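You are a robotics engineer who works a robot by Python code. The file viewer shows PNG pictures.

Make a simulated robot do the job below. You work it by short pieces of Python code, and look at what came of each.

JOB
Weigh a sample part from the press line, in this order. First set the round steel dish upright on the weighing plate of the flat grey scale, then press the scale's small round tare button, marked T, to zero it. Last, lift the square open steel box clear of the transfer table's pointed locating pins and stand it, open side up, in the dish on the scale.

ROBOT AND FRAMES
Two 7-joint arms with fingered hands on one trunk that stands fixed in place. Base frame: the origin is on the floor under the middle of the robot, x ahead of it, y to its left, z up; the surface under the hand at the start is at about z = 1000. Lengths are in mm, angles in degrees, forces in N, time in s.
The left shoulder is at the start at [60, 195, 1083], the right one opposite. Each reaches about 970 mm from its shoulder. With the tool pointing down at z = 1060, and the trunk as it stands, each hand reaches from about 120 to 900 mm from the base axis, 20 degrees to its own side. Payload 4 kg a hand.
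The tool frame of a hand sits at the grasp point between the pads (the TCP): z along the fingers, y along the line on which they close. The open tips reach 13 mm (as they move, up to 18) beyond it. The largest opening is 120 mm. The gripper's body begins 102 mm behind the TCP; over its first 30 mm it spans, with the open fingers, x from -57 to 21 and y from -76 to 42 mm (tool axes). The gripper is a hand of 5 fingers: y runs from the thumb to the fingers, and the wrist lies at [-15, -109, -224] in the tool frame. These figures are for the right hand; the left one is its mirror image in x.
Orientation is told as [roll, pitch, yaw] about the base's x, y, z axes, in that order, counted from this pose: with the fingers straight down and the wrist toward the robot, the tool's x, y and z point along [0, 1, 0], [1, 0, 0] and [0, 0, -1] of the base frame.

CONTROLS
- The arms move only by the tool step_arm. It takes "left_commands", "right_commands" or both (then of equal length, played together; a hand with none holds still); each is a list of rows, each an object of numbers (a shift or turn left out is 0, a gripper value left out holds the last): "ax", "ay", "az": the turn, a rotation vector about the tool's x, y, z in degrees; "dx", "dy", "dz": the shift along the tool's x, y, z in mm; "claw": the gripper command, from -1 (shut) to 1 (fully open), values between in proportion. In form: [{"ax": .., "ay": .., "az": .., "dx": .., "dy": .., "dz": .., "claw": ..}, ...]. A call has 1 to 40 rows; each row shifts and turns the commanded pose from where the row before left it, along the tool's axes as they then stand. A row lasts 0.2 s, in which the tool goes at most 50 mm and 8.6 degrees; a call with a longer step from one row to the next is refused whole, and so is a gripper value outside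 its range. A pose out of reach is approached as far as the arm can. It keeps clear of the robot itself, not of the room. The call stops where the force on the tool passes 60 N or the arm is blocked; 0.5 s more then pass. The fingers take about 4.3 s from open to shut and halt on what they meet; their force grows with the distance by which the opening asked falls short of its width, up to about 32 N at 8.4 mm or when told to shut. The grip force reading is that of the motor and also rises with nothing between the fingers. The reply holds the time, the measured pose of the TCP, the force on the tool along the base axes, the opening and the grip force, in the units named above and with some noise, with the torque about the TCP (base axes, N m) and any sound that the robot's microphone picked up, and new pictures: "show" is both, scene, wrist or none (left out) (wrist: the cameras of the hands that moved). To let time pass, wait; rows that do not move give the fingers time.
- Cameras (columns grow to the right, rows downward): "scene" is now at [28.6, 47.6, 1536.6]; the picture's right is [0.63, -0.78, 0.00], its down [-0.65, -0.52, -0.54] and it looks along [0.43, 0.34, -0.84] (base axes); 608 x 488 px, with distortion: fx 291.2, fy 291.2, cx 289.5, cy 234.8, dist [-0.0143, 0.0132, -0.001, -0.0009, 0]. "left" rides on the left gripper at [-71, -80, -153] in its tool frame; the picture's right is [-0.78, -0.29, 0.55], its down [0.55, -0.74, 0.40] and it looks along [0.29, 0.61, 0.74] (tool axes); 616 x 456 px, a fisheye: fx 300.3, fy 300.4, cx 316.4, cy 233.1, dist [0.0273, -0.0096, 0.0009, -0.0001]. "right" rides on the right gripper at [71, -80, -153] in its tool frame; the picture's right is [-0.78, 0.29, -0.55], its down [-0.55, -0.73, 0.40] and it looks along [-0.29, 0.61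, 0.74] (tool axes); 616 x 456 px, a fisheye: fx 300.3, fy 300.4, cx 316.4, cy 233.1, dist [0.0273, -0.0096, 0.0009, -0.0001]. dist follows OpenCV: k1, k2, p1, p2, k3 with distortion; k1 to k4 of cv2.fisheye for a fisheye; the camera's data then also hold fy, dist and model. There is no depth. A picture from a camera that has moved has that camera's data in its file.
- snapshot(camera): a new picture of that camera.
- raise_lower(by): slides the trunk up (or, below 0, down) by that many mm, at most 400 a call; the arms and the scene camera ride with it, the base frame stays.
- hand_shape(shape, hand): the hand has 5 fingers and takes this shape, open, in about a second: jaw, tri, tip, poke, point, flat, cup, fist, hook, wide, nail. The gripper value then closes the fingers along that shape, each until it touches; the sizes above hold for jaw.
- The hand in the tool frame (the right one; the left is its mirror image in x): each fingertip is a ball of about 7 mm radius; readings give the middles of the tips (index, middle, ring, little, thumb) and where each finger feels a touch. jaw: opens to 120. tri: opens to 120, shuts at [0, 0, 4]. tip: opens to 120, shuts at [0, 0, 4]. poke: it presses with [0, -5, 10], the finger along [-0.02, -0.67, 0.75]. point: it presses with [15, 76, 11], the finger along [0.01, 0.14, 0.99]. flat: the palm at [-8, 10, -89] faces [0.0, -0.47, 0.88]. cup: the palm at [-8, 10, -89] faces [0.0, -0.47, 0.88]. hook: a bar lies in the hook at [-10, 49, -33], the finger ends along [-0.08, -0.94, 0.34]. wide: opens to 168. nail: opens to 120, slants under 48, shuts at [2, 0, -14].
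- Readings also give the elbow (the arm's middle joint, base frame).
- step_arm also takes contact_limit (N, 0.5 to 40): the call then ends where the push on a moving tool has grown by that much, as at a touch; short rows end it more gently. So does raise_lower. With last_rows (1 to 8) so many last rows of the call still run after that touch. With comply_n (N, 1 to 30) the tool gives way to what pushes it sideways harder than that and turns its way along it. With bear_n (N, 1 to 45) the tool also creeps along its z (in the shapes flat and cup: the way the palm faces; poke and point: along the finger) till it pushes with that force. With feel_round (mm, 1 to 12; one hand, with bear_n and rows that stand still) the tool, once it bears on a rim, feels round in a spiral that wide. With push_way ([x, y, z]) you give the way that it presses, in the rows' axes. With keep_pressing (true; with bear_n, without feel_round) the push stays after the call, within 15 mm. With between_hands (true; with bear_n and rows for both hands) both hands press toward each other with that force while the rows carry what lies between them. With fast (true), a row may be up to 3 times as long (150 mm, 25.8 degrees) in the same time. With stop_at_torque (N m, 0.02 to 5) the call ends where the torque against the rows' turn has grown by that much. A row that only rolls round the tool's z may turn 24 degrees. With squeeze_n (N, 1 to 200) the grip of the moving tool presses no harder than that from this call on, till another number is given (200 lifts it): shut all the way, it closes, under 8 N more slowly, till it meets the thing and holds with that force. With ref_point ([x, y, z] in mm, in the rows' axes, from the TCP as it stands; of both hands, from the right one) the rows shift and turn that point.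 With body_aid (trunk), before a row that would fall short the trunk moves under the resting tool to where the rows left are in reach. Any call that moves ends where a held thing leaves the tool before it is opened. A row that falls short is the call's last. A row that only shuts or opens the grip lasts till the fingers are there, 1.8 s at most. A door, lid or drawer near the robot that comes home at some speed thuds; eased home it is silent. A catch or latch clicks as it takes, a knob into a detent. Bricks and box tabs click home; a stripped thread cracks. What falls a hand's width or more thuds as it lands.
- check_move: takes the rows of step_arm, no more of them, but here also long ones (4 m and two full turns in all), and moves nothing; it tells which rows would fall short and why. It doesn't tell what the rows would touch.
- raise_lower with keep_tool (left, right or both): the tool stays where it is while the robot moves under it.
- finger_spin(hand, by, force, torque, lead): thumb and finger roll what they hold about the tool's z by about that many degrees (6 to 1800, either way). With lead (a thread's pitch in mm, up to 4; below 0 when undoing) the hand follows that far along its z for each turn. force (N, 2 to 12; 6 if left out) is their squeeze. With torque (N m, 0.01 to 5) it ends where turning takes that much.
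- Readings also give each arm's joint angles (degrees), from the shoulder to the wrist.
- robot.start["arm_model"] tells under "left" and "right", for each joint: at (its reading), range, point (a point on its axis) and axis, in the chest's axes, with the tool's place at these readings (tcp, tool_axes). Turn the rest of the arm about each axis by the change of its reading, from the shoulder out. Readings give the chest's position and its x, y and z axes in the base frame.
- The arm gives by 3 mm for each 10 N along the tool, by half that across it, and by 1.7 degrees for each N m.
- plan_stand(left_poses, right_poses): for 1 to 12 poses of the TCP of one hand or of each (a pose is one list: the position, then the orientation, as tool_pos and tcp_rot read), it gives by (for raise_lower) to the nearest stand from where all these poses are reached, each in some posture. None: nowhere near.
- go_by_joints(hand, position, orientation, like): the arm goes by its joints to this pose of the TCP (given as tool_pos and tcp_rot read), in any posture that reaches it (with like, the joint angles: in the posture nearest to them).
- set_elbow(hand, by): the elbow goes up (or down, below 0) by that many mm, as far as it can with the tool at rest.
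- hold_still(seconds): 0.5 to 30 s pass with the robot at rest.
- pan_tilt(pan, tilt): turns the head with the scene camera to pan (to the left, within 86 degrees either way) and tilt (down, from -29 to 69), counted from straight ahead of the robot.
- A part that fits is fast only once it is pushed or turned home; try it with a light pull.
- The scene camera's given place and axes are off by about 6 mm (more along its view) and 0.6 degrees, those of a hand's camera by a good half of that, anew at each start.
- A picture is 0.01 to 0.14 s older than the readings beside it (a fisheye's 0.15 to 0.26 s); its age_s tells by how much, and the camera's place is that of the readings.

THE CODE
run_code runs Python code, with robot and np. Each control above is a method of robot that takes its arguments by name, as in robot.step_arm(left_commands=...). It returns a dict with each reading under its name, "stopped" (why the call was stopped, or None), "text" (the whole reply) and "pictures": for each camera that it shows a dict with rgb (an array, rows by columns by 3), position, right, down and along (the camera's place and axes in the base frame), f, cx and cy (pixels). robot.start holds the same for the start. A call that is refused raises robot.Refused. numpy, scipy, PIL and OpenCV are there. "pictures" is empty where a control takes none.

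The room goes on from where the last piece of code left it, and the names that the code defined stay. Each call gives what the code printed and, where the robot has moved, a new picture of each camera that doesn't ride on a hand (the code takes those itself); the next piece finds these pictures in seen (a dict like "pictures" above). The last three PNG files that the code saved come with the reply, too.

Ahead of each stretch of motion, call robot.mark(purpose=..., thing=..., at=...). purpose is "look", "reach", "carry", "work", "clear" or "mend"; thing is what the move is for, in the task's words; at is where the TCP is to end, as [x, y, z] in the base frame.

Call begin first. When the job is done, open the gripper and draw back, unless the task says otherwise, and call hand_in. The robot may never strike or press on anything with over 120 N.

Request:
begin()

```text
The code runs in /workdir/runs/start0.
t: 0.0
left_tool_pos: [372.7, 494.2, 1226.8]
left_tcp_rot: [-0.2, 0.0, 0.1]
left_contact_force: [0.1, 0.1, 0.0]
left_ft_torque: [-0.01, -0.02, -0.02]
left_opening: 119.5
left_grip_force: 0.1
left_shape: jaw
left_fingertips: [[-6.0, 66.1, 4.6], [11.1, 66.4, 4.6], [28.9, 67.6, -0.3], [42.3, 68.5, -18.3], [0.2, -66.8, 2.1]]
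left_joint angles: [20.5, -19.9, -3.0, 98.2, -1.7, 60.2, -30.2]
left_elbow: [-18.9, 287.9, 1417.0]
right_tool_pos: [535.2, 90.7, 1222.5]
right_tcp_rot: [-0.1, 0.1, 0.0]
right_contact_force: [0.2, 0.3, 0.0]
right_ft_torque: [-0.04, 0.01, -0.02]
right_opening: 119.8
right_grip_force: 0.0
right_shape: jaw
right_fingertips: [[5.9, 65.9, 5.0], [-10.6, 67.3, 5.4], [-28.7, 67.9, 0.4], [-43.6, 69.3, -18.1], [0.3, -66.3, 2.3]]
right_joint angles: [-49.6, 21.7, 1.6, 91.8, -46.5, 63.3, 64.9]
right_elbow: [165.6, -183.0, 1420.2]
trunk travel left (down, up): [-505.0, 85.0]
chest position: [1.2, 1.5, 1082.9]
chest axes: [[1.0, 0.0004, -0.0009], [-0.0004, 1.0, -0.0011], [0.0009, 0.0012, 1.0]]
head pan, tilt: [38.7, 56.9]
at 0 s; pictures: scene
```

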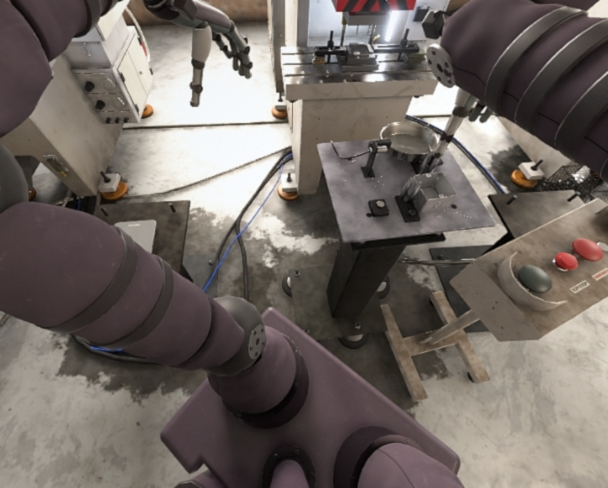

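```python
from PIL import Image
import json
print({k:(v if k not in('pictures','text') else None) for k,v in robot.start.items()})
def save(p,name,scale=2,crop=None):
    im=Image.fromarray(p['rgb'])
    if crop: im=im.crop(crop)
    im=im.resize((int(im.width*scale),int(im.height*scale)),Image.LANCZOS)
    im.save(name)
P={}
for c in ['scene','left','right']:
    r=robot.snapshot(camera=c)
    p=r['pictures'][c]; P[c+'0']=p
    print({k:v for k,v in p.items() if k!='rgb'})
    save(p,c+'0.png')
```

```text
{'stopped': None, 'text': None, 't': 0.0, 'left_tool_pos': [372.7, 494.2, 1226.8], 'left_tcp_rot': [-0.2, 0.0, 0.1], 'left_contact_force': [0.1, 0.1, 0.0], 'left_ft_torque': [-0.01, -0.02, -0.02], 'left_opening': 119.5, 'left_grip_force': 0.1, 'left_shape': 'jaw', 'left_fingertips': [[-6.0, 66.1, 4.6], [11.1, 66.4, 4.6], [28.9, 67.6, -0.3], [42.3, 68.5, -18.3], [0.2, -66.8, 2.1]], 'left_joint angles': [20.5, -19.9, -3.0, 98.2, -1.7, 60.2, -30.2], 'left_elbow': [-18.9, 287.9, 1417.0], 'right_tool_pos': [535.2, 90.7, 1222.5], 'right_tcp_rot': [-0.1, 0.1, 0.0], 'right_contact_force': [0.2, 0.3, 0.0], 'right_ft_torque': [-0.04, 0.01, -0.02], 'right_opening': 119.8, 'right_grip_force': 0.0, 'right_shape': 'jaw', 'right_fingertips': [[5.9, 65.9, 5.0], [-10.6, 67.3, 5.4], [-28.7, 67.9, 0.4], [-43.6, 69.3, -18.1], [0.3, -66.3, 2.3]], 'right_joint angles': [-49.6, 21.7, 1.6, 91.8, -46.5, 63.3, 64.9], 'right_elbow': [165.6, -183.0, 1420.2], 'trunk travel left (down, up)': [-505.0, 85.0], 'chest position': [1.2, 1.5, 1082.9], 'chest axes': [[1.0, 0.0004, -0.0009], [-0.0004, 1.0, -0.0011], [0.0009, 0.0012, 1.0]], 'head pan, tilt': [38.7, 56.9], 'pictures': None, 'arm_model': {'left': {'at': [20.53, -19.89, -2.97, 98.23, -1.74, 60.21, -30.17], 'range': [[-129.0, 129.0], [-84.0, 118.0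], [-147.0, 147.0], [2.0, 147.0], [-164.0, 164.0], [-115.0, 115.0], [-172.0, 172.0]], 'point': [[59.2, 136.6, -155.6], [59.0, 193.4, 0.6], [25.3, 215.5, 98.2], [-21.1, 284.9, 333.4], [73.3, 344.6, 375.2], [263.3, 505.7, 369.3], [305.5, 505.8, 313.4]], 'axis': [[-0.0008, 0.3418, 0.9398], [-0.3504, 0.8801, -0.3204], [0.3194, -0.2093, -0.9242], [-0.3956, 0.8568, -0.3307], [-0.898, -0.4364, -0.0566], [-0.4012, 0.8648, -0.3019], [-0.6029, -0.0012, 0.7978]], 'slides': [False, False, False, False, False, False, False], 'tcp': [372.2, 491.0, 145.7], 'tool_axes': [[-0.0003, 1.0, 0.0013], [1.0, 0.0003, 0.0014], [0.0014, 0.0013, -1.0]]}, 'right': {'at': [-49.59, 21.75, 1.57, 91.84, -46.46, 63.31, 64.87], 'range': [[-129.0, 129.0], [-84.0, 118.0], [-147.0, 147.0], [2.0, 147.0], [-164.0, 164.0], [-115.0, 115.0], [-172.0, 172.0]], 'point': [[59.2, -138.7, -155.9], [59.0, -195.9, 0.1], [84.3, -201.7, 102.6], [165.2, -184.7, 338.0], [239.8, -94.2, 359.7], [424.6, 72.9, 364.1], [466.7, 73.0, 308.2]], 'axis': [[0.0008, 0.344, -0.939], [-0.7617, 0.6087, 0.2223], [0.2393, -0.0546, 0.9694], [-0.7779, 0.5868, 0.2251], [0.5732, 0.8092, -0.1289], [-0.7227, 0.425, -0.545], [0.6025, 0.0011, -0.7981]], 'slides': [False, False, False, False, False, False, False], 'tcp': [533.4, 88.2, 140.5], 'tool_axes': [[-0.0004, 1.0, 0.0011], [1.0, 0.0004, 0.0009], [0.0009, 0.0011, -1.0]]}}}
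{'position': array([  28.6,   47.6, 1536.6]), 'right': array([ 6.251e-01, -7.805e-01,  3.000e-04]), 'down': array([-0.6543, -0.5243, -0.5449]), 'along': array([ 0.4255,  0.3404, -0.8385]), 'f': 291.2, 'cx': 289.5, 'cy': 234.8, 'fy': 291.2, 'dist': array([-0.0143,  0.0132, -0.001 , -0.0009,  0.    ]), 'model': 'radial', 'age_s': 0.022}
{'position': array([ 295.8,  422.2, 1379.4]), 'right': array([-0.2903, -0.7861, -0.5457]), 'down': array([-0.7359,  0.548 , -0.3978]), 'along': array([ 0.6117,  0.2861, -0.7375]), 'f': 300.3, 'cx': 316.4, 'cy': 233.1, 'fy': 300.4, 'dist': array([ 0.0273, -0.0096,  0.0009, -0.0001]), 'model': 'fisheye', 'age_s': 0.192}
{'position': array([ 454.8,  162.8, 1375.3]), 'right': array([ 0.293 , -0.7838,  0.5475]), 'down': array([-0.735 , -0.5509, -0.3953]), 'along': array([ 0.6115, -0.2866, -0.7375]), 'f': 300.3, 'cx': 316.4, 'cy': 233.1, 'fy': 300.4, 'dist': array([ 0.0273, -0.0096,  0.0009, -0.0001]), 'model': 'fisheye', 'age_s': 0.238}
at 0 s; pictures: scene0.png, left0.png, right0.png
```

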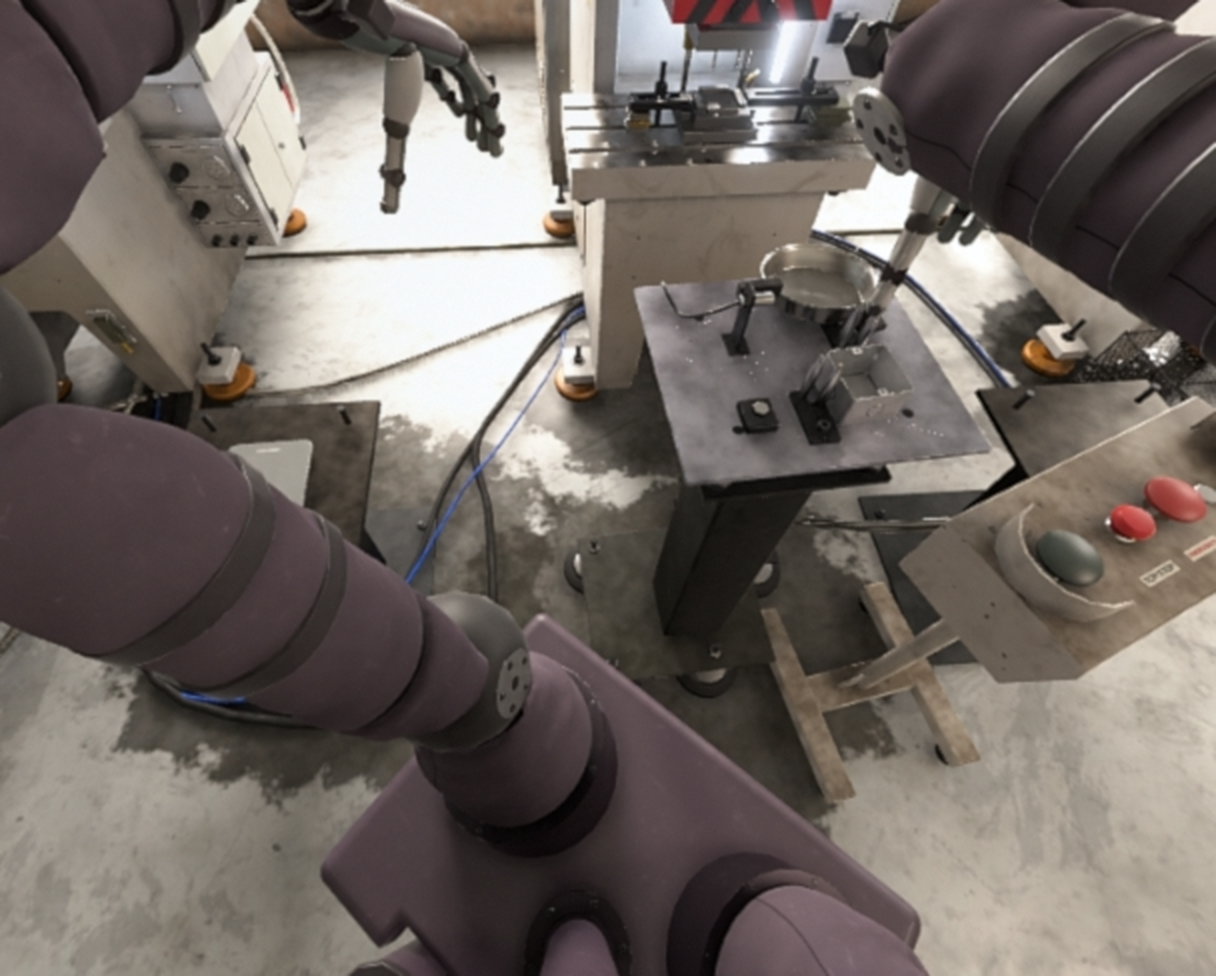

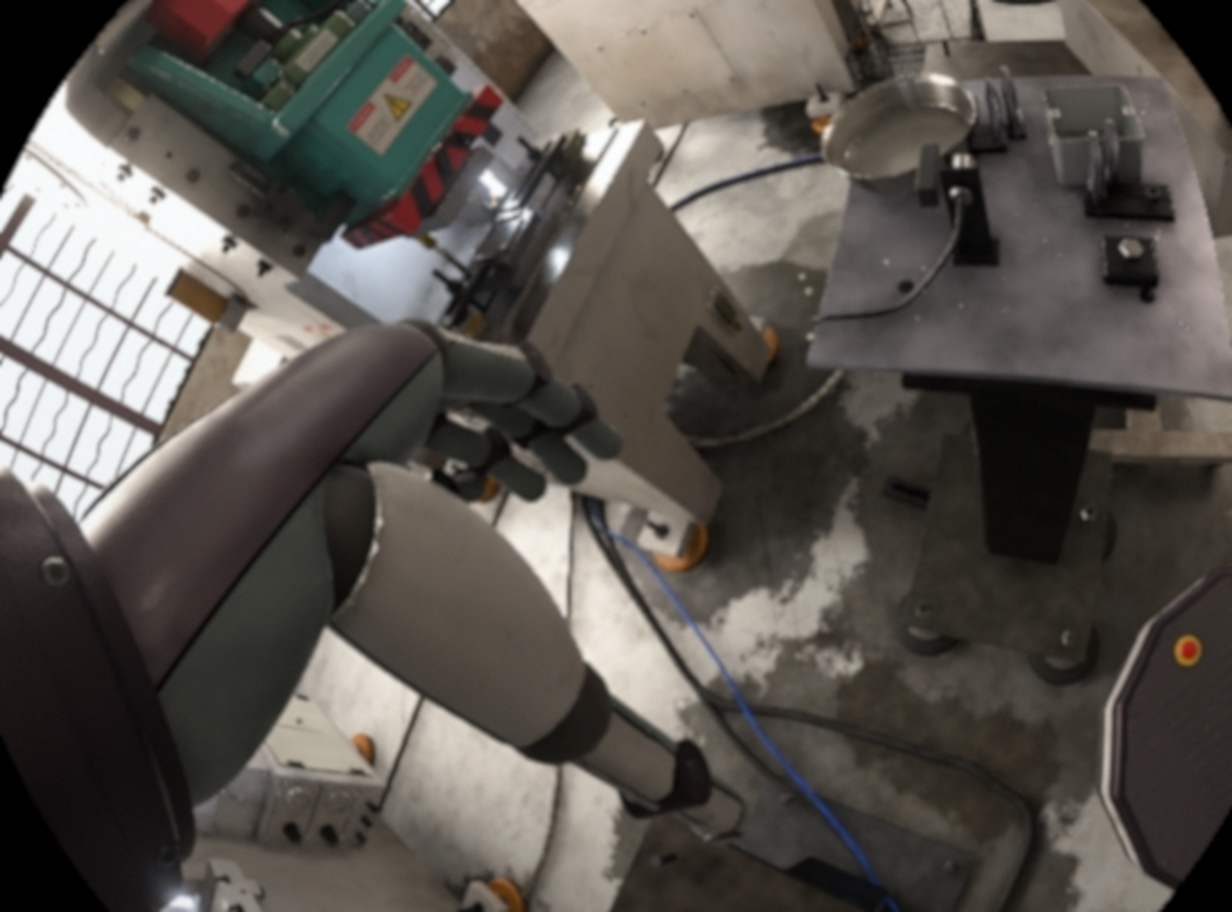

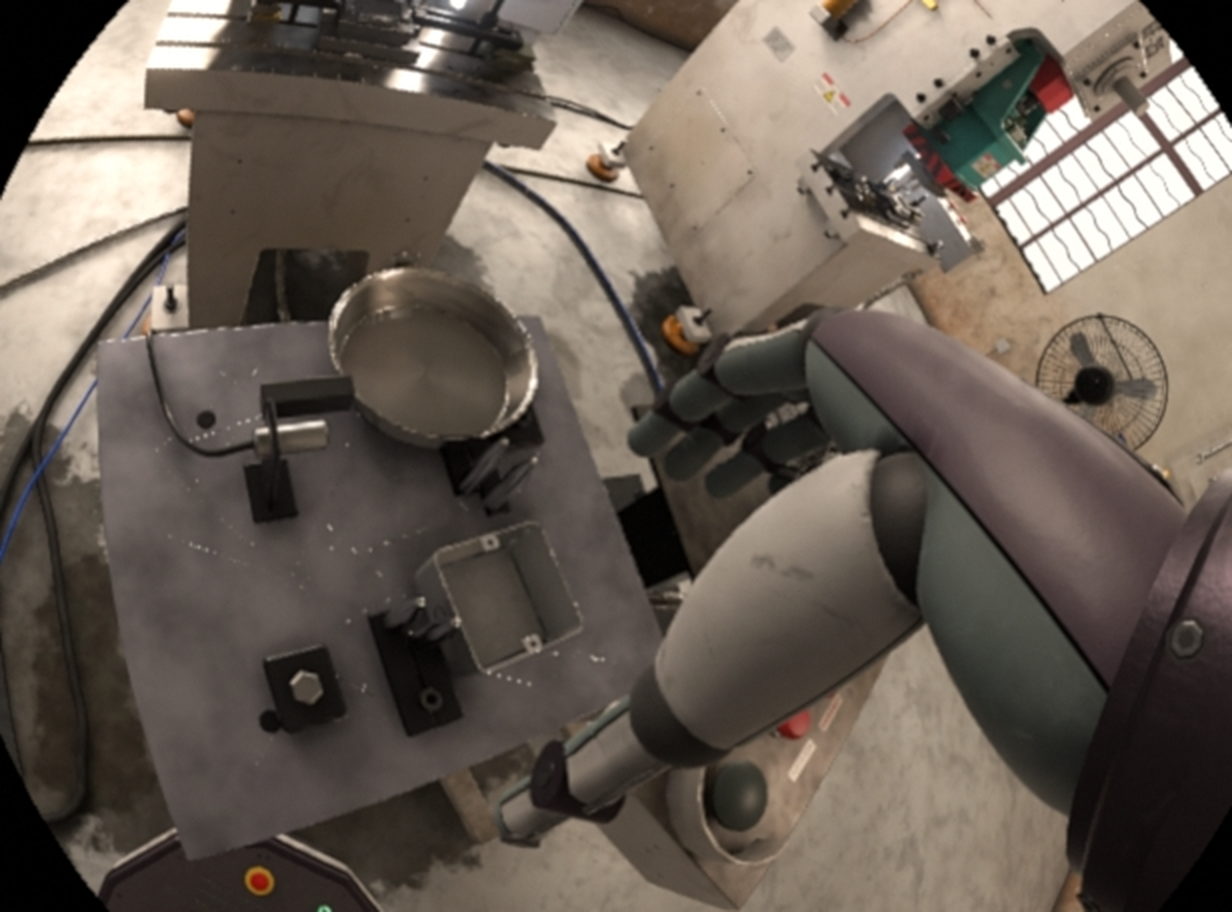

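```python
import cv2
from scipy.spatial.transform import Rotation as Rot
from scipy.optimize import least_squares
def Kof(p): return np.array([[p['f'],0,p['cx']],[0,p.get('fy',p['f']),p['cy']],[0,0,1.]])
def Rof(p): return np.array([p['right'],p['down'],p['along']]).T
def ray(p,uv):
    uv=np.array(uv,float).reshape(-1,1,2)
    if p['model']=='fisheye': n=cv2.fisheye.undistortPoints(uv,Kof(p),np.array(p['dist'],float))
    else: n=cv2.undistortPoints(uv,Kof(p),np.array(p['dist'],float))
    n=n.reshape(-1,2); d=np.c_[n,np.ones(len(n))]@Rof(p).T
    d/=np.linalg.norm(d,axis=1)[:,None]
    return d if len(d)>1 else d[0]
def proj(p,X):
    X=np.array(X,float).reshape(-1,3); c=(X-p['position'])@Rof(p)
    if p['model']=='fisheye':
        r=np.hypot(c[:,0],c[:,1]); th=np.arctan2(r,c[:,2]); k=p['dist']
        td=th*(1+k[0]*th**2+k[1]*th**4+k[2]*th**6+k[3]*th**8)
        uv=np.c_[p['f']*td*c[:,0]/r+p['cx'],p['fy']*td*c[:,1]/r+p['cy']]
    else:
        uv=cv2.projectPoints(c.reshape(-1,1,3),np.zeros(3),np.zeros(3),Kof(p),np.array(p['dist'],float))[0].reshape(-1,2)
    return uv if len(uv)>1 else uv[0]
def onz(p,uv,z):
    d=np.atleast_2d(ray(p,uv)); o=np.array(p['position']); X=o+d*((z-o[2])/d[:,2])[:,None]
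    return X if len(X)>1 else X[0]
def tri(obs):
    A=np.zeros((3,3));b=np.zeros(3)
    for p,uv in obs:
        d=ray(p,uv);M=np.eye(3)-np.outer(d,d);A+=M;b+=M@p['position']
    X=np.linalg.solve(A,b)
    return X,[np.round(proj(p,X)-uv,1) for p,uv in obs]
from PIL import ImageDraw
def zoom(p,name,box,s=8,gamma=1.0,pts=None,lines=None,grid=10):
    a=p['rgb'].astype(float)/255
    a=(np.clip(a,0,1)**gamma*255).astype(np.uint8)
    im=Image.fromarray(a).crop(box); im=im.resize((im.width*s,im.height*s),Image.BICUBIC)
    d=ImageDraw.Draw(im)
    T=lambda q:((q[0]-box[0]+.5)*s,(q[1]-box[1]+.5)*s)
    if grid:
        for u in range((box[0]//grid+1)*grid,box[2],grid):
            x=T((u,0))[0]; d.line([(x,0),(x,8)],fill=(255,255,0)); d.text((x+2,8),str(u),fill=(255,255,0))
        for v in range((box[1]//grid+1)*grid,box[3],grid):
            y=T((0,v))[1]; d.line([(0,y),(8,y)],fill=(255,255,0)); d.text((10,y-5),str(v),fill=(255,255,0))
    if pts is not None:
        for q in pts:
            x,y=T(q); d.ellipse([x-2,y-2,x+2,y+2],fill=(255,0,0))
    if lines is not None:
        for L in lines: d.line([T(q) for q in L],fill=(0,255,0),width=1)
    im.save(name)
def avg(cam,n=8):
    ps=[robot.snapshot(camera=cam)['pictures'][cam] for i in range(n)]
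    p=dict(ps[-1]); p['rgb']=np.mean([q['rgb'].astype(float) for q in ps],0).round().astype(np.uint8)
    for k in ['position','right','down','along']: p[k]=np.mean([q[k] for q in ps],0)
    return p
np.set_printoptions(suppress=True,precision=2,linewidth=160)
for c in ['scene','left','right']: P[c+'0']=avg(c)
zoom(P['scene0'],'a.png',(355,110,475,230),8,0.7)
zoom(P['right0'],'b.png',(150,120,310,380),5,0.7)
zoom(P['left0'],'c.png',(400,20,600,150),6,0.7)
print(onz(P['scene0'],[(155,220),(189,201),(115,223)],1000))
print(onz(P['scene0'],[(155,220),(189,201),(115,223)],800))
```

```text
[[ 140.82  529.19 1000.  ]
 [ 226.24  511.78 1000.  ]
 [  78.92  592.93 1000.  ]]
[[182.65 708.69 800.  ]
 [299.9  684.79 800.  ]
 [ 97.68 796.18 800.  ]]
at 0 s; pictures: a.png, b.png, c.png
```

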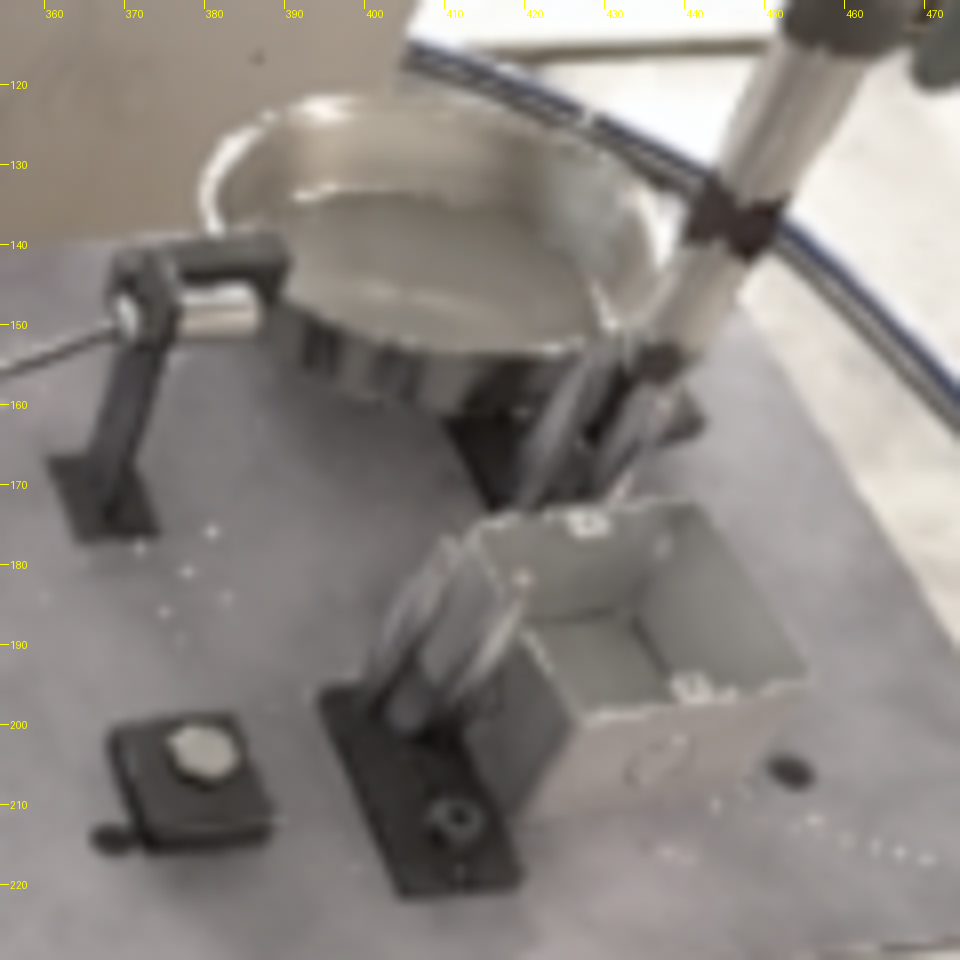

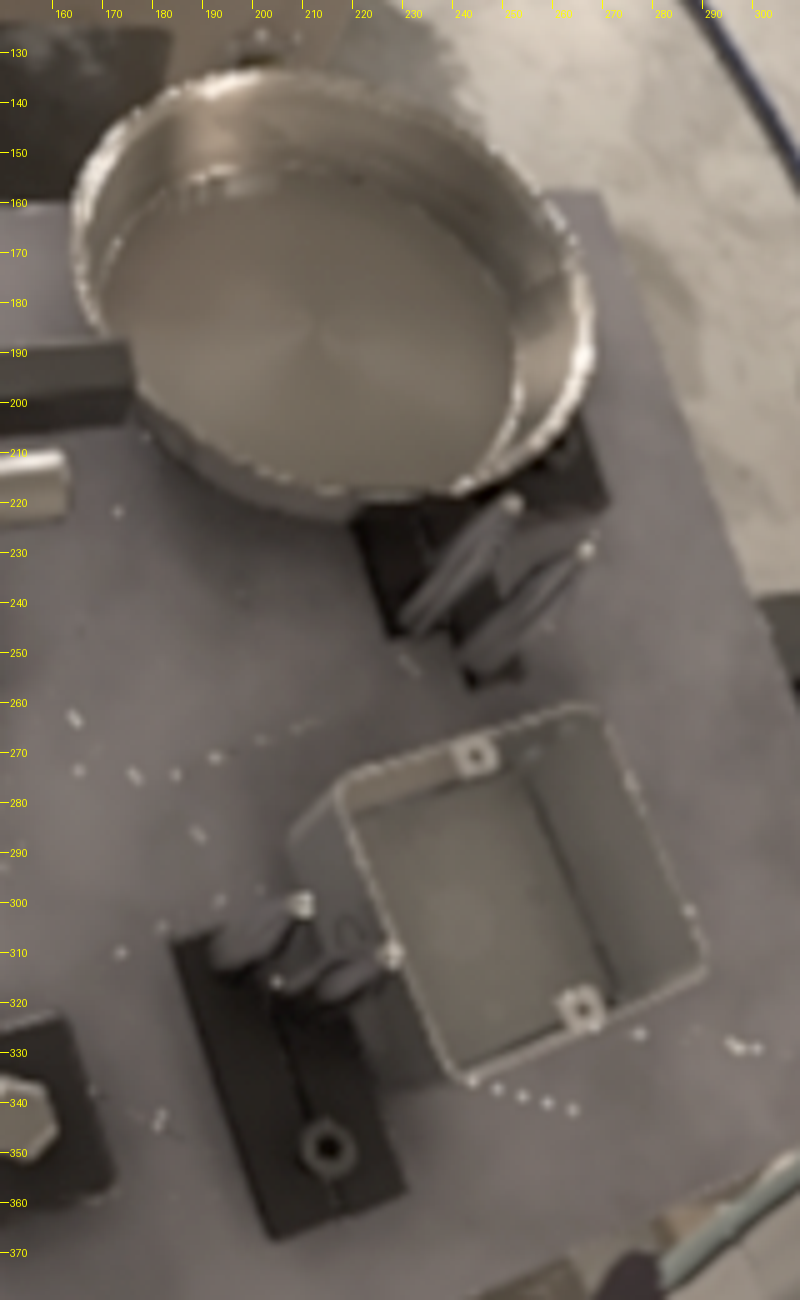

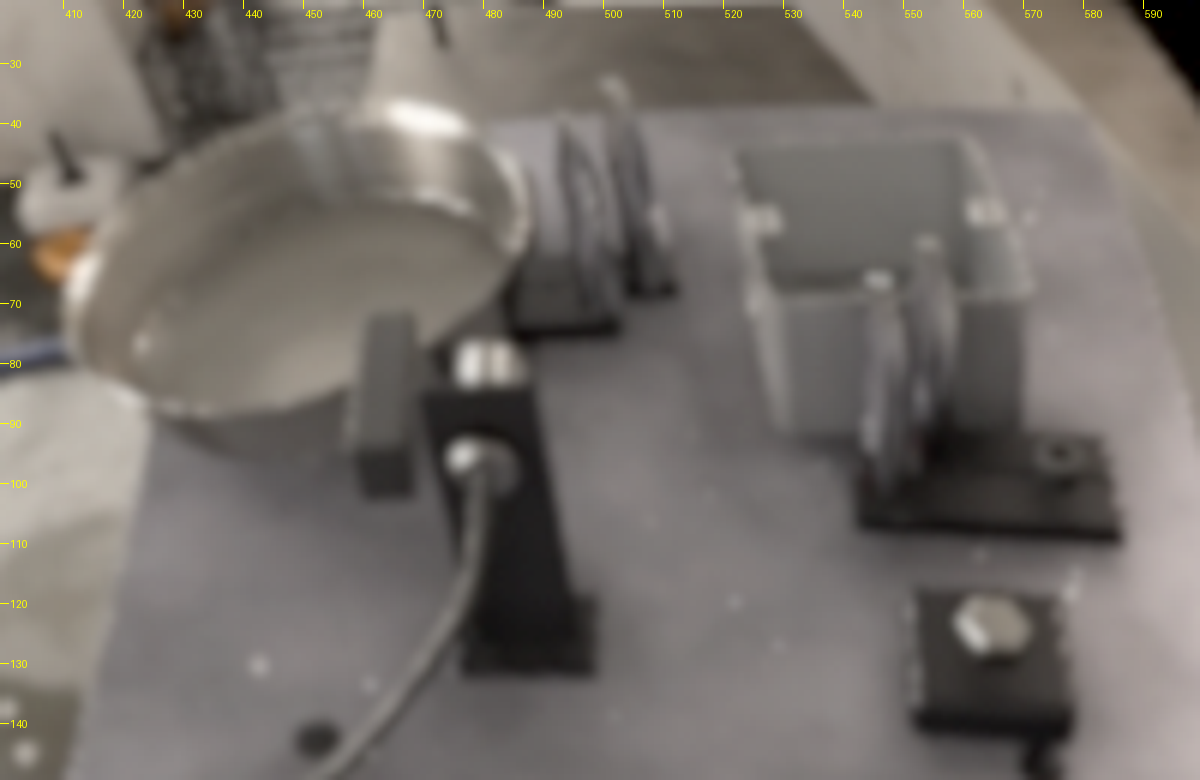

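```python
S,L,R=P['scene0'],P['left0'],P['right0']
pts={
'tabfar':[(S,(427.8,174.8)),(R,(244.5,270.6)),(L,(526.6,56))],
'tabnear':[(S,(440.8,195.3)),(R,(265.8,321.3)),(L,(563.8,55))],
'c_farleft':[(S,(413.3,175.5)),(R,(217,276)),(L,(526,69))],
'c_farright':[(S,(441,171.8)),(R,(268.5,260)),(L,(521.5,43.5))],
'c_nearright':[(S,(456,194.7)),(R,(291.5,313)),(L,(561,42))],
'c_nearleft':[(S,(427,199.5)),(R,(240.5,336)),(L,(571,68.5))],
'hex':[(S,(380,203.3)),(R,(153,343)),(L,(565,123.3))],
'hole':[(S,(351,159)),(R,(103,209.5)),(L,(452.5,142.7))],
'tableFL':[(S,(317.3,143.8)),(R,(48.5,170.5)),(L,(403.5,182))],
'tableNL':[(S,(344,242.5)),(R,(94,429))],
'pinA':[(R,(252,220.3)),(L,(493.5,39.5))],
'pinB':[(R,(266.7,229.3)),(L,(501.5,33.5))],
'pinC':[(R,(210,300.3)),(L,(546,66)),(S,(410.8,177))],
'pinD':[(R,(228,310.5)),(L,(554,60)),(S,(419.8,181.8))],
'bolt':[(R,(215,349)),(L,(576,95)),(S,(411.7,211.7))],
}
X={}
for k,o in pts.items():
    X[k],e=tri(o);print(k,X[k],e)
rimR=[(164.5,168),(167,155),(175,144),(193,136),(210,134.5),(230,140),(250,151),(262,165),(267,182),(265,197),(257,209),(242,216.5),(220,218),(200,213),(185,204),(168,184)]
rimS=[(380,134),(383,128),(394,123),(410,122.5),(425,127.5),(434,136),(436,142),(425,153),(410,153),(398,150.5),(381,138)]
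rimL=[(411,70),(416,60),(430,48),(450,40),(470,38.5),(482,44),(486.5,54),(483,65),(472,75),(450,86),(432,88),(420,85)]
def rimres(x,sets):
    c=x[:3];n=np.array([x[4],x[5],1.]);n/=np.linalg.norm(n);out=[]
    for p,uv in sets:
        d=ray(p,uv);o=p['position'];t=((c-o)@n)/(d@n);Q=o+d*t[:,None]
        out+=list(np.linalg.norm(Q-c,axis=1)-x[3])
    return np.array(out)
sol=least_squares(rimres,[620,130,1050,70,0,0],args=([(R,rimR),(S,rimS),(L,rimL)],));print(sol.x,sol.fun)
```

```text
tabfar [ 616.42  101.53 1045.65] [array([ 0.4, -2.1]), array([ 2.3, -0.5]), array([2.1, 3.4])]
tabnear [ 573.69   51.68 1046.01] [array([ 0.5, -1.7]), array([ 1.9, -1.3]), array([2.3, 3.1])]
c_farleft [ 592.82  127.83 1045.26] [array([ 0.1, -2.1]), array([ 2.9, -1.6]), array([3. , 3.7])]
c_farright [ 646.57   80.58 1046.12] [array([ 1. , -2.4]), array([ 1.7, -0.2]), array([2.1, 3.6])]
c_nearright [ 599.34   24.96 1045.87] [array([ 1.3, -2.2]), array([ 1.2, -0.8]), array([2.3, 3.6])]
c_nearleft [ 543.4    71.59 1045.54] [array([ 0. , -1.9]), array([ 2.9, -1.4]), array([2.6, 3.6])]
hex [ 490.53  152.72 1021.  ] [array([-0.2, -1.9]), array([ 3.3, -1. ]), array([2.5, 3.6])]
hole [597.76 296.95 997.48] [array([-1.4, -2.4]), array([4.4, 0.7]), array([2.5, 2.5])]
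tableFL [589.89 400.46 998.94] [array([-0.8, -2.2]), array([2.7, 1.4]), array([1.8, 2. ])]
tableNL [362.92 167.21 992.51] [array([-2. , -0.9]), array([3.9, 1.2])]
pinA [ 661.19  131.38 1080.  ] [array([ 0.2, -2. ]), array([1.3, 0.6])]
pinB [ 661.23  110.8  1081.8 ] [array([ 0.2, -2.1]), array([1.4, 0.6])]
pinC [ 552.65  125.03 1073.29] [array([ 2.5, -0.9]), array([2.4, 3.4]), array([ 0.2, -1.9])]
pinD [ 553.71  103.28 1072.06] [array([ 2.4, -1.3]), array([2.6, 3.6]), array([ 0.4, -2. ])]
bolt [ 521.59   85.04 1012.88] [array([ 2.7, -1.2]), array([2.4, 3.5]), array([ 0.1, -1.9])]
[ 591.36  190.18 1044.18   97.09   -1.13    0.41] [ -6.56   7.78  19.37  29.28  35.23  38.78  41.94  40.96  34.94  25.48  12.4   -5.92 -29.36 -44.96 -45.86 -25.4  -19.7   -8.83  -4.     0.32   7.22  11.66
  11.06 -14.78 -46.   -64.44 -30.46  48.47  44.21  31.18  13.64  -3.27 -18.49 -34.98 -46.88 -43.04 -13.31  14.5   32.95]
at 0 s; pictures: none, as the robot has not moved
```

```python
CAL={'scene':np.zeros(6),'left':np.zeros(6),'right':np.zeros(6)}
S['cam']='scene';L['cam']='left';R['cam']='right'
def cor(p,c=None):
    c=CAL[p['cam']] if c is None else c
    q=dict(p);M=Rof(p);q['position']=p['position']+M@c[:3]
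    M2=M@Rot.from_rotvec(np.radians(c[3:])).as_matrix()
    q['right'],q['down'],q['along']=M2.T
    return q
SIG={'scene':np.array([4,4,7,.45,.45,.45]),'left':np.array([2.5,2.5,4,.3,.3,.3]),'right':np.array([2.5,2.5,4,.3,.3,.3])}
def bundle(pts,known=[],sig=0.6):
    ks=list(pts);X0=np.array([tri([(cor(p),uv) for p,uv in pts[k]])[0] for k in ks])
    def res(x):
        cs={n:x[6*i:6*i+6] for i,n in enumerate(CAL)};XX=x[18:].reshape(-1,3);o=[]
        cache={}
        def cc(p):
            if id(p) not in cache: cache[id(p)]=cor(p,cs[p['cam']])
            return cache[id(p)]
        for k,Xk in zip(ks,XX):
            for p,uv in pts[k]: o+=list((proj(cc(p),Xk)-uv)/sig)
        for p,uv,Xk,s in known: o+=list((proj(cc(p),Xk)-uv)/s)
        for n in cs:o+=list(cs[n]/SIG[n])
        return np.array(o)
    s=least_squares(res,np.r_[np.concatenate(list(CAL.values())),X0.ravel()],loss='soft_l1',f_scale=2)
    for i,n in enumerate(CAL):CAL[n]=s.x[6*i:6*i+6]
    XX=dict(zip(ks,s.x[18:].reshape(-1,3)))
    for k in ks: print(k,XX[k],[np.round(proj(cor(p),XX[k])-uv,1).tolist() for p,uv in pts[k]])
    print(CAL);return XX
R0=np.array([[0,1,0],[1,0,0],[0,0,-1.]]).T
def Rm(rpy): return Rot.from_euler('xyz',rpy,degrees=True).as_matrix()@R0
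def rpy(M): return Rot.from_matrix(M@R0.T).as_euler('xyz',degrees=True)
def tips(st,h): return np.array(st[h+'_tool_pos'])+np.array(st[h+'_fingertips'])@Rm(st[h+'_tcp_rot']).T
X=bundle(pts)
def circle(x,n=200):
    nn=np.array([x[4],x[5],1.]);nn/=np.linalg.norm(nn);a=np.cross([0,1,0],nn);a/=np.linalg.norm(a);b=np.cross(nn,a)
    t=np.linspace(0,2*np.pi,n);return x[:3]+x[3]*(np.outer(np.cos(t),a)+np.outer(np.sin(t),b))
def polyd(C,uv):
    A=C[:-1];B=C[1:];D=B-A;out=[]
    for q in np.array(uv,float):
        t=np.clip(((q-A)*D).sum(1)/(D*D).sum(1),0,1);E=q-(A+D*t[:,None]);i=np.argmin((E*E).sum(1))
        out.append(np.linalg.norm(E[i])*np.sign(D[i,0]*E[i,1]-D[i,1]*E[i,0]))
    return out
def rimres(x,sets): return np.concatenate([polyd(proj(cor(p),circle(x)),uv) for p,uv in sets])
sol=least_squares(rimres,[690,220,1040,80,0,0],args=([(R,rimR),(S,rimS),(L,rimL)],));print(sol.x,sol.fun)
st=robot.start
zoom(S,'a.png',(170,20,270,120),8,pts=proj(cor(S),tips(st,'left')))
zoom(S,'b.png',(410,80,510,180),8,pts=proj(cor(S),tips(st,'right')))
zoom(L,'c.png',(200,170,400,440),4,pts=proj(cor(L),tips(st,'left')))
```

```text
tabfar [ 612.12  104.9  1054.43] [[-0.0, -0.0], [0.0, 0.1], [-0.1, 0.0]]
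tabnear [ 570.9    55.57 1053.65] [[-0.1, 0.2], [-0.0, 0.0], [-0.1, -0.2]]
c_farleft [ 588.68  130.44 1053.99] [[-0.1, 0.0], [0.0, -0.7], [1.1, 0.2]]
c_farright [ 641.42   84.5  1055.45] [[0.3, -0.4], [-0.1, 0.2], [-0.1, 0.2]]
c_nearright [ 596.13   29.48 1053.94] [[0.4, -0.3], [-0.1, 0.3], [-0.2, 0.2]]
c_nearleft [ 541.19   75.42 1053.1 ] [[-0.5, -0.1], [0.3, -0.0], [0.1, 0.1]]
hex [ 490.    154.6  1027.22] [[0.3, 0.0], [-0.1, -0.1], [0.1, 0.0]]
hole [ 594.51  297.66 1005.22] [[-1.0, -0.1], [0.3, -0.2], [0.4, -0.0]]
tableFL [ 588.63  399.87 1004.05] [[0.4, 0.6], [-0.3, 0.1], [-0.3, -0.2]]
tableNL [367.05 169.82 997.21] [[-0.8, -0.3], [0.4, 0.1]]
pinA [ 661.08  129.7  1078.75] [[-0.0, 0.1], [-0.1, -0.1]]
pinB [ 661.05  109.2  1080.57] [[-0.0, 0.1], [-0.1, -0.0]]
pinC [ 550.52  127.27 1080.1 ] [[-0.2, -0.0], [-0.1, -0.2], [0.3, 0.4]]
pinD [ 551.39  106.04 1079.27] [[-0.2, -0.1], [0.1, -0.0], [0.3, 0.1]]
bolt [ 520.31   88.25 1020.07] [[0.1, 0.1], [-0.1, 0.1], [-0.0, -0.1]]
{'scene': array([-2.74, -3.54, -5.03,  0.35,  0.  , -0.24]), 'left': array([ 1.43,  0.43, -1.61, -0.05,  0.07,  0.25]), 'right': array([ 0.11, -0.44,  3.68,  0.13,  0.04, -0.08])}
[ 713.9   200.74 1050.31   72.88    0.08    0.06] [-0.25 -0.25 -0.13 -0.8  -0.21 -0.55  0.86  1.17  0.32  0.21  0.73  0.32  0.11  0.37  0.09  0.26  0.77  0.39  0.23  0.65  0.21 -1.42 -2.23 -0.4  -0.61 -0.09
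  0.6   0.47  0.24 -0.09 -0.41  0.07 -0.29 -0.57 -0.21 -0.72  0.18  0.03 -0.37]
at 0 s; pictures: a.png, b.png, c.png
```

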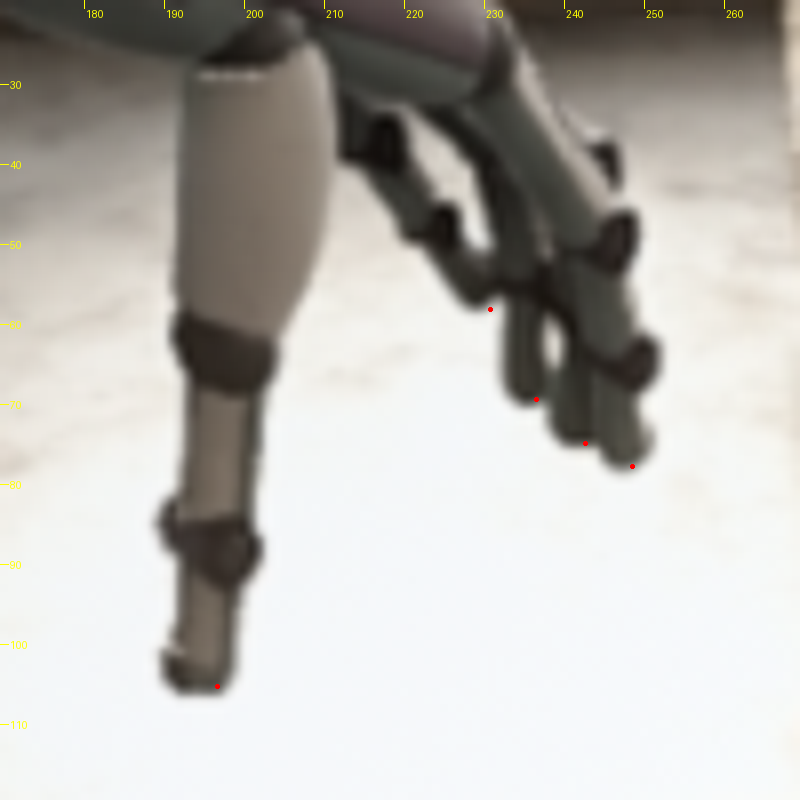

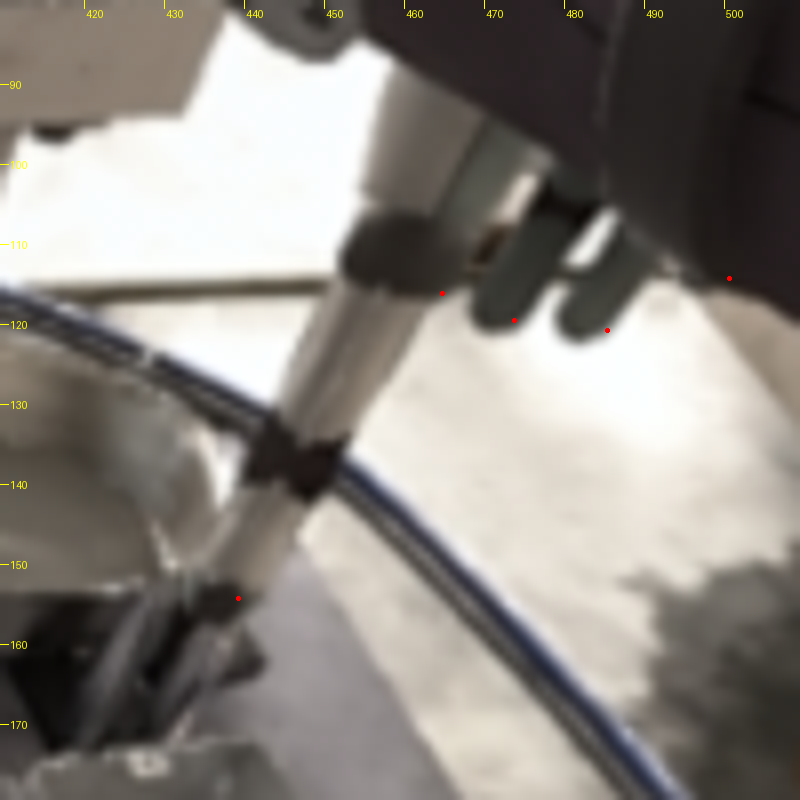

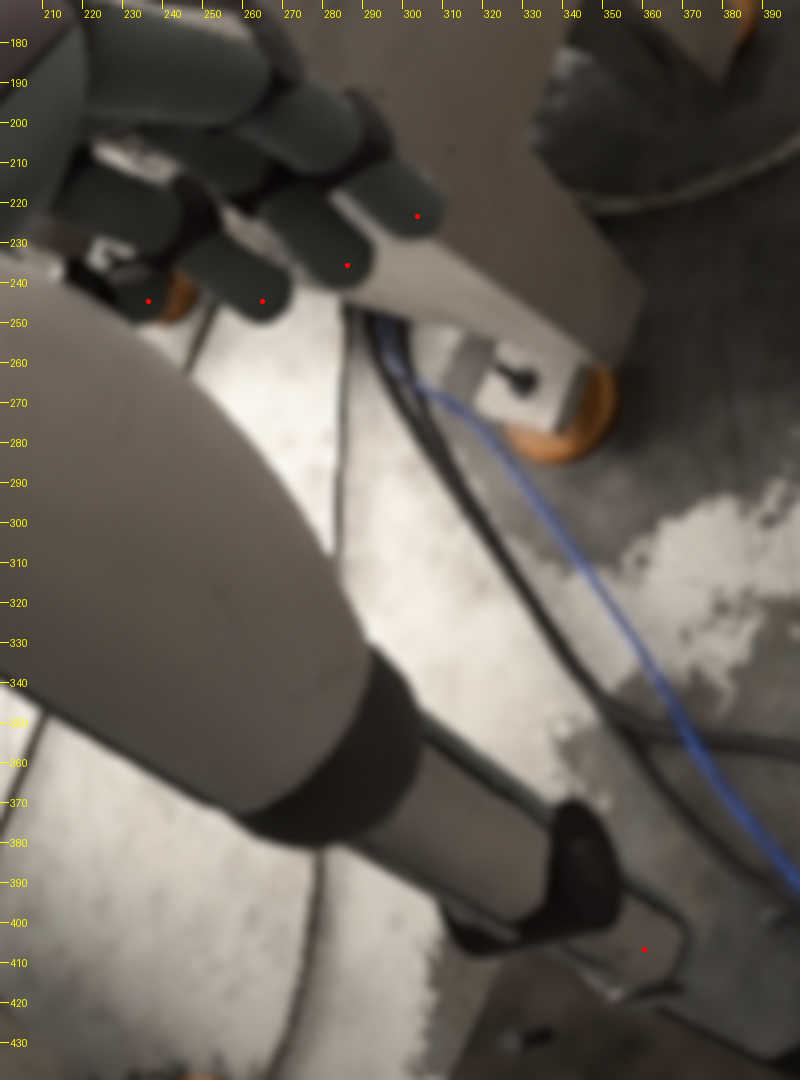

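```python
st=robot.start
tl=tips(st,'left');tr=tips(st,'right')
known=[(S,uv,tl[i],0.8) for i,uv in enumerate([(247.3,74.8),(241,71.8),(235.3,66.8),(228.8,55.3),(194.5,102.3)])]
known+=[(S,(471.5,117.8),tr[1],.8),(S,(482.3,119),tr[2],.8)]
known+=[(L,uv,tl[i],1.2) for i,uv in enumerate([(303,222),(285.3,234.5),(265,243.5)])]
X=bundle(pts,known)
sets=[(R,rimR),(S,rimS),(L,rimL)]
sol=least_squares(rimres,[690,220,1040,80,0,0],args=(sets,));print(sol.x,np.std(sol.fun))
sol2=least_squares(lambda x:rimres(np.r_[x,0,0],sets),[690,220,1040,80]);print(sol2.x,np.std(sol2.fun))
print('table',onz(cor(R),[(269.5,158),(48.5,170.5),(94,429),(155,160)],1000),onz(cor(S),[(494,225),(344,242.5)],1000))
botR=[(170,175),(175,165),(190,155.5),(210,153),(232,158.5),(248,173),(253,192),(251,205)]
botS=[(392,134),(400,133),(415,135),(427,142),(430,149)]
botL=[(423,77),(430,65),(450,54),(468,52),(477,54)]
sb=[(R,botR),(S,botS),(L,botL)]
sol3=least_squares(rimres,[700,200,1010,65,0,0],args=(sb,));print(sol3.x,np.std(sol3.fun))
sol4=least_squares(lambda x:rimres(np.r_[x,0,0],sb),[700,200,1010,65]);print(sol4.x,np.std(sol4.fun))
cs=[circle(np.r_[sol2.x,0,0]),circle(np.r_[sol4.x,0,0])]
zoom(S,'a.png',(355,110,455,180),10,0.7,lines=[proj(cor(S),c) for c in cs])
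zoom(R,'b.png',(150,120,290,260),7,0.7,lines=[proj(cor(R),c) for c in cs])
zoom(L,'c.png',(400,20,520,110),8,0.7,lines=[proj(cor(L),c) for c in cs])
```

```text
tabfar [ 618.49   99.1  1046.99] [[0.0, -0.1], [0.0, 0.0], [-0.0, 0.0]]
tabnear [ 576.35   49.09 1046.67] [[-0.1, 0.3], [-0.0, 0.0], [-0.1, -0.2]]
c_farleft [ 594.63  125.07 1046.46] [[-0.1, 0.0], [0.1, -0.7], [1.1, 0.2]]
c_farright [ 648.35   78.33 1048.04] [[0.4, -0.4], [-0.1, 0.1], [-0.0, 0.3]]
c_nearright [ 602.     22.57 1047.06] [[0.5, -0.3], [-0.2, 0.2], [-0.2, 0.2]]
c_nearleft [ 546.15   69.27 1046.06] [[-0.5, -0.1], [0.3, 0.0], [0.0, 0.1]]
hex [ 494.25  149.56 1019.18] [[0.1, 0.1], [-0.1, 0.1], [-0.1, -0.1]]
hole [601.24 295.15 995.22] [[-1.2, -0.2], [0.4, -0.2], [0.4, 0.0]]
tableFL [595.63 399.57 993.11] [[0.1, 0.4], [-0.1, 0.0], [-0.2, -0.2]]
tableNL [369.68 165.04 988.98] [[-1.0, -0.4], [0.5, 0.1]]
pinA [ 668.41  124.37 1071.61] [[-0.0, 0.0], [-0.0, -0.0]]
pinB [ 668.35  103.52 1073.56] [[-0.0, 0.0], [-0.0, -0.0]]
pinC [ 555.64  122.02 1073.3 ] [[-0.2, 0.0], [-0.1, -0.2], [0.3, 0.3]]
pinD [ 556.49  100.48 1072.57] [[-0.2, -0.1], [0.1, -0.0], [0.3, 0.1]]
bolt [ 525.02   82.12 1012.26] [[0.1, 0.1], [-0.2, 0.0], [-0.1, -0.1]]
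{'scene': array([-1.36, -0.98, -6.56,  0.09,  0.25, -0.36]), 'left': array([ 1.75,  1.21, -0.77, -0.11,  0.11,  0.16]), 'right': array([ 2.22,  0.1 ,  8.46,  0.11,  0.31, -0.15])}
[ 722.75  196.5  1041.82   74.29    0.08    0.06] 0.6526547406896147
[ 721.83  196.13 1042.36   71.82] 1.590546938699779
table [[ 848.82  147.15 1000.  ]
 [ 593.36  395.07 1000.  ]
 [ 372.1   165.33 1000.  ]
 [ 707.12  287.04 1000.  ]] [[ 621.37  -82.63 1000.  ]
 [ 363.39  160.5  1000.  ]]
[ 720.54  194.05 1012.09   63.38   -0.      0.1 ] 0.5072214830017441
[ 716.98  191.17 1015.24   63.42] 0.8287495282815486
at 0 s; pictures: a.png, b.png, c.png
```

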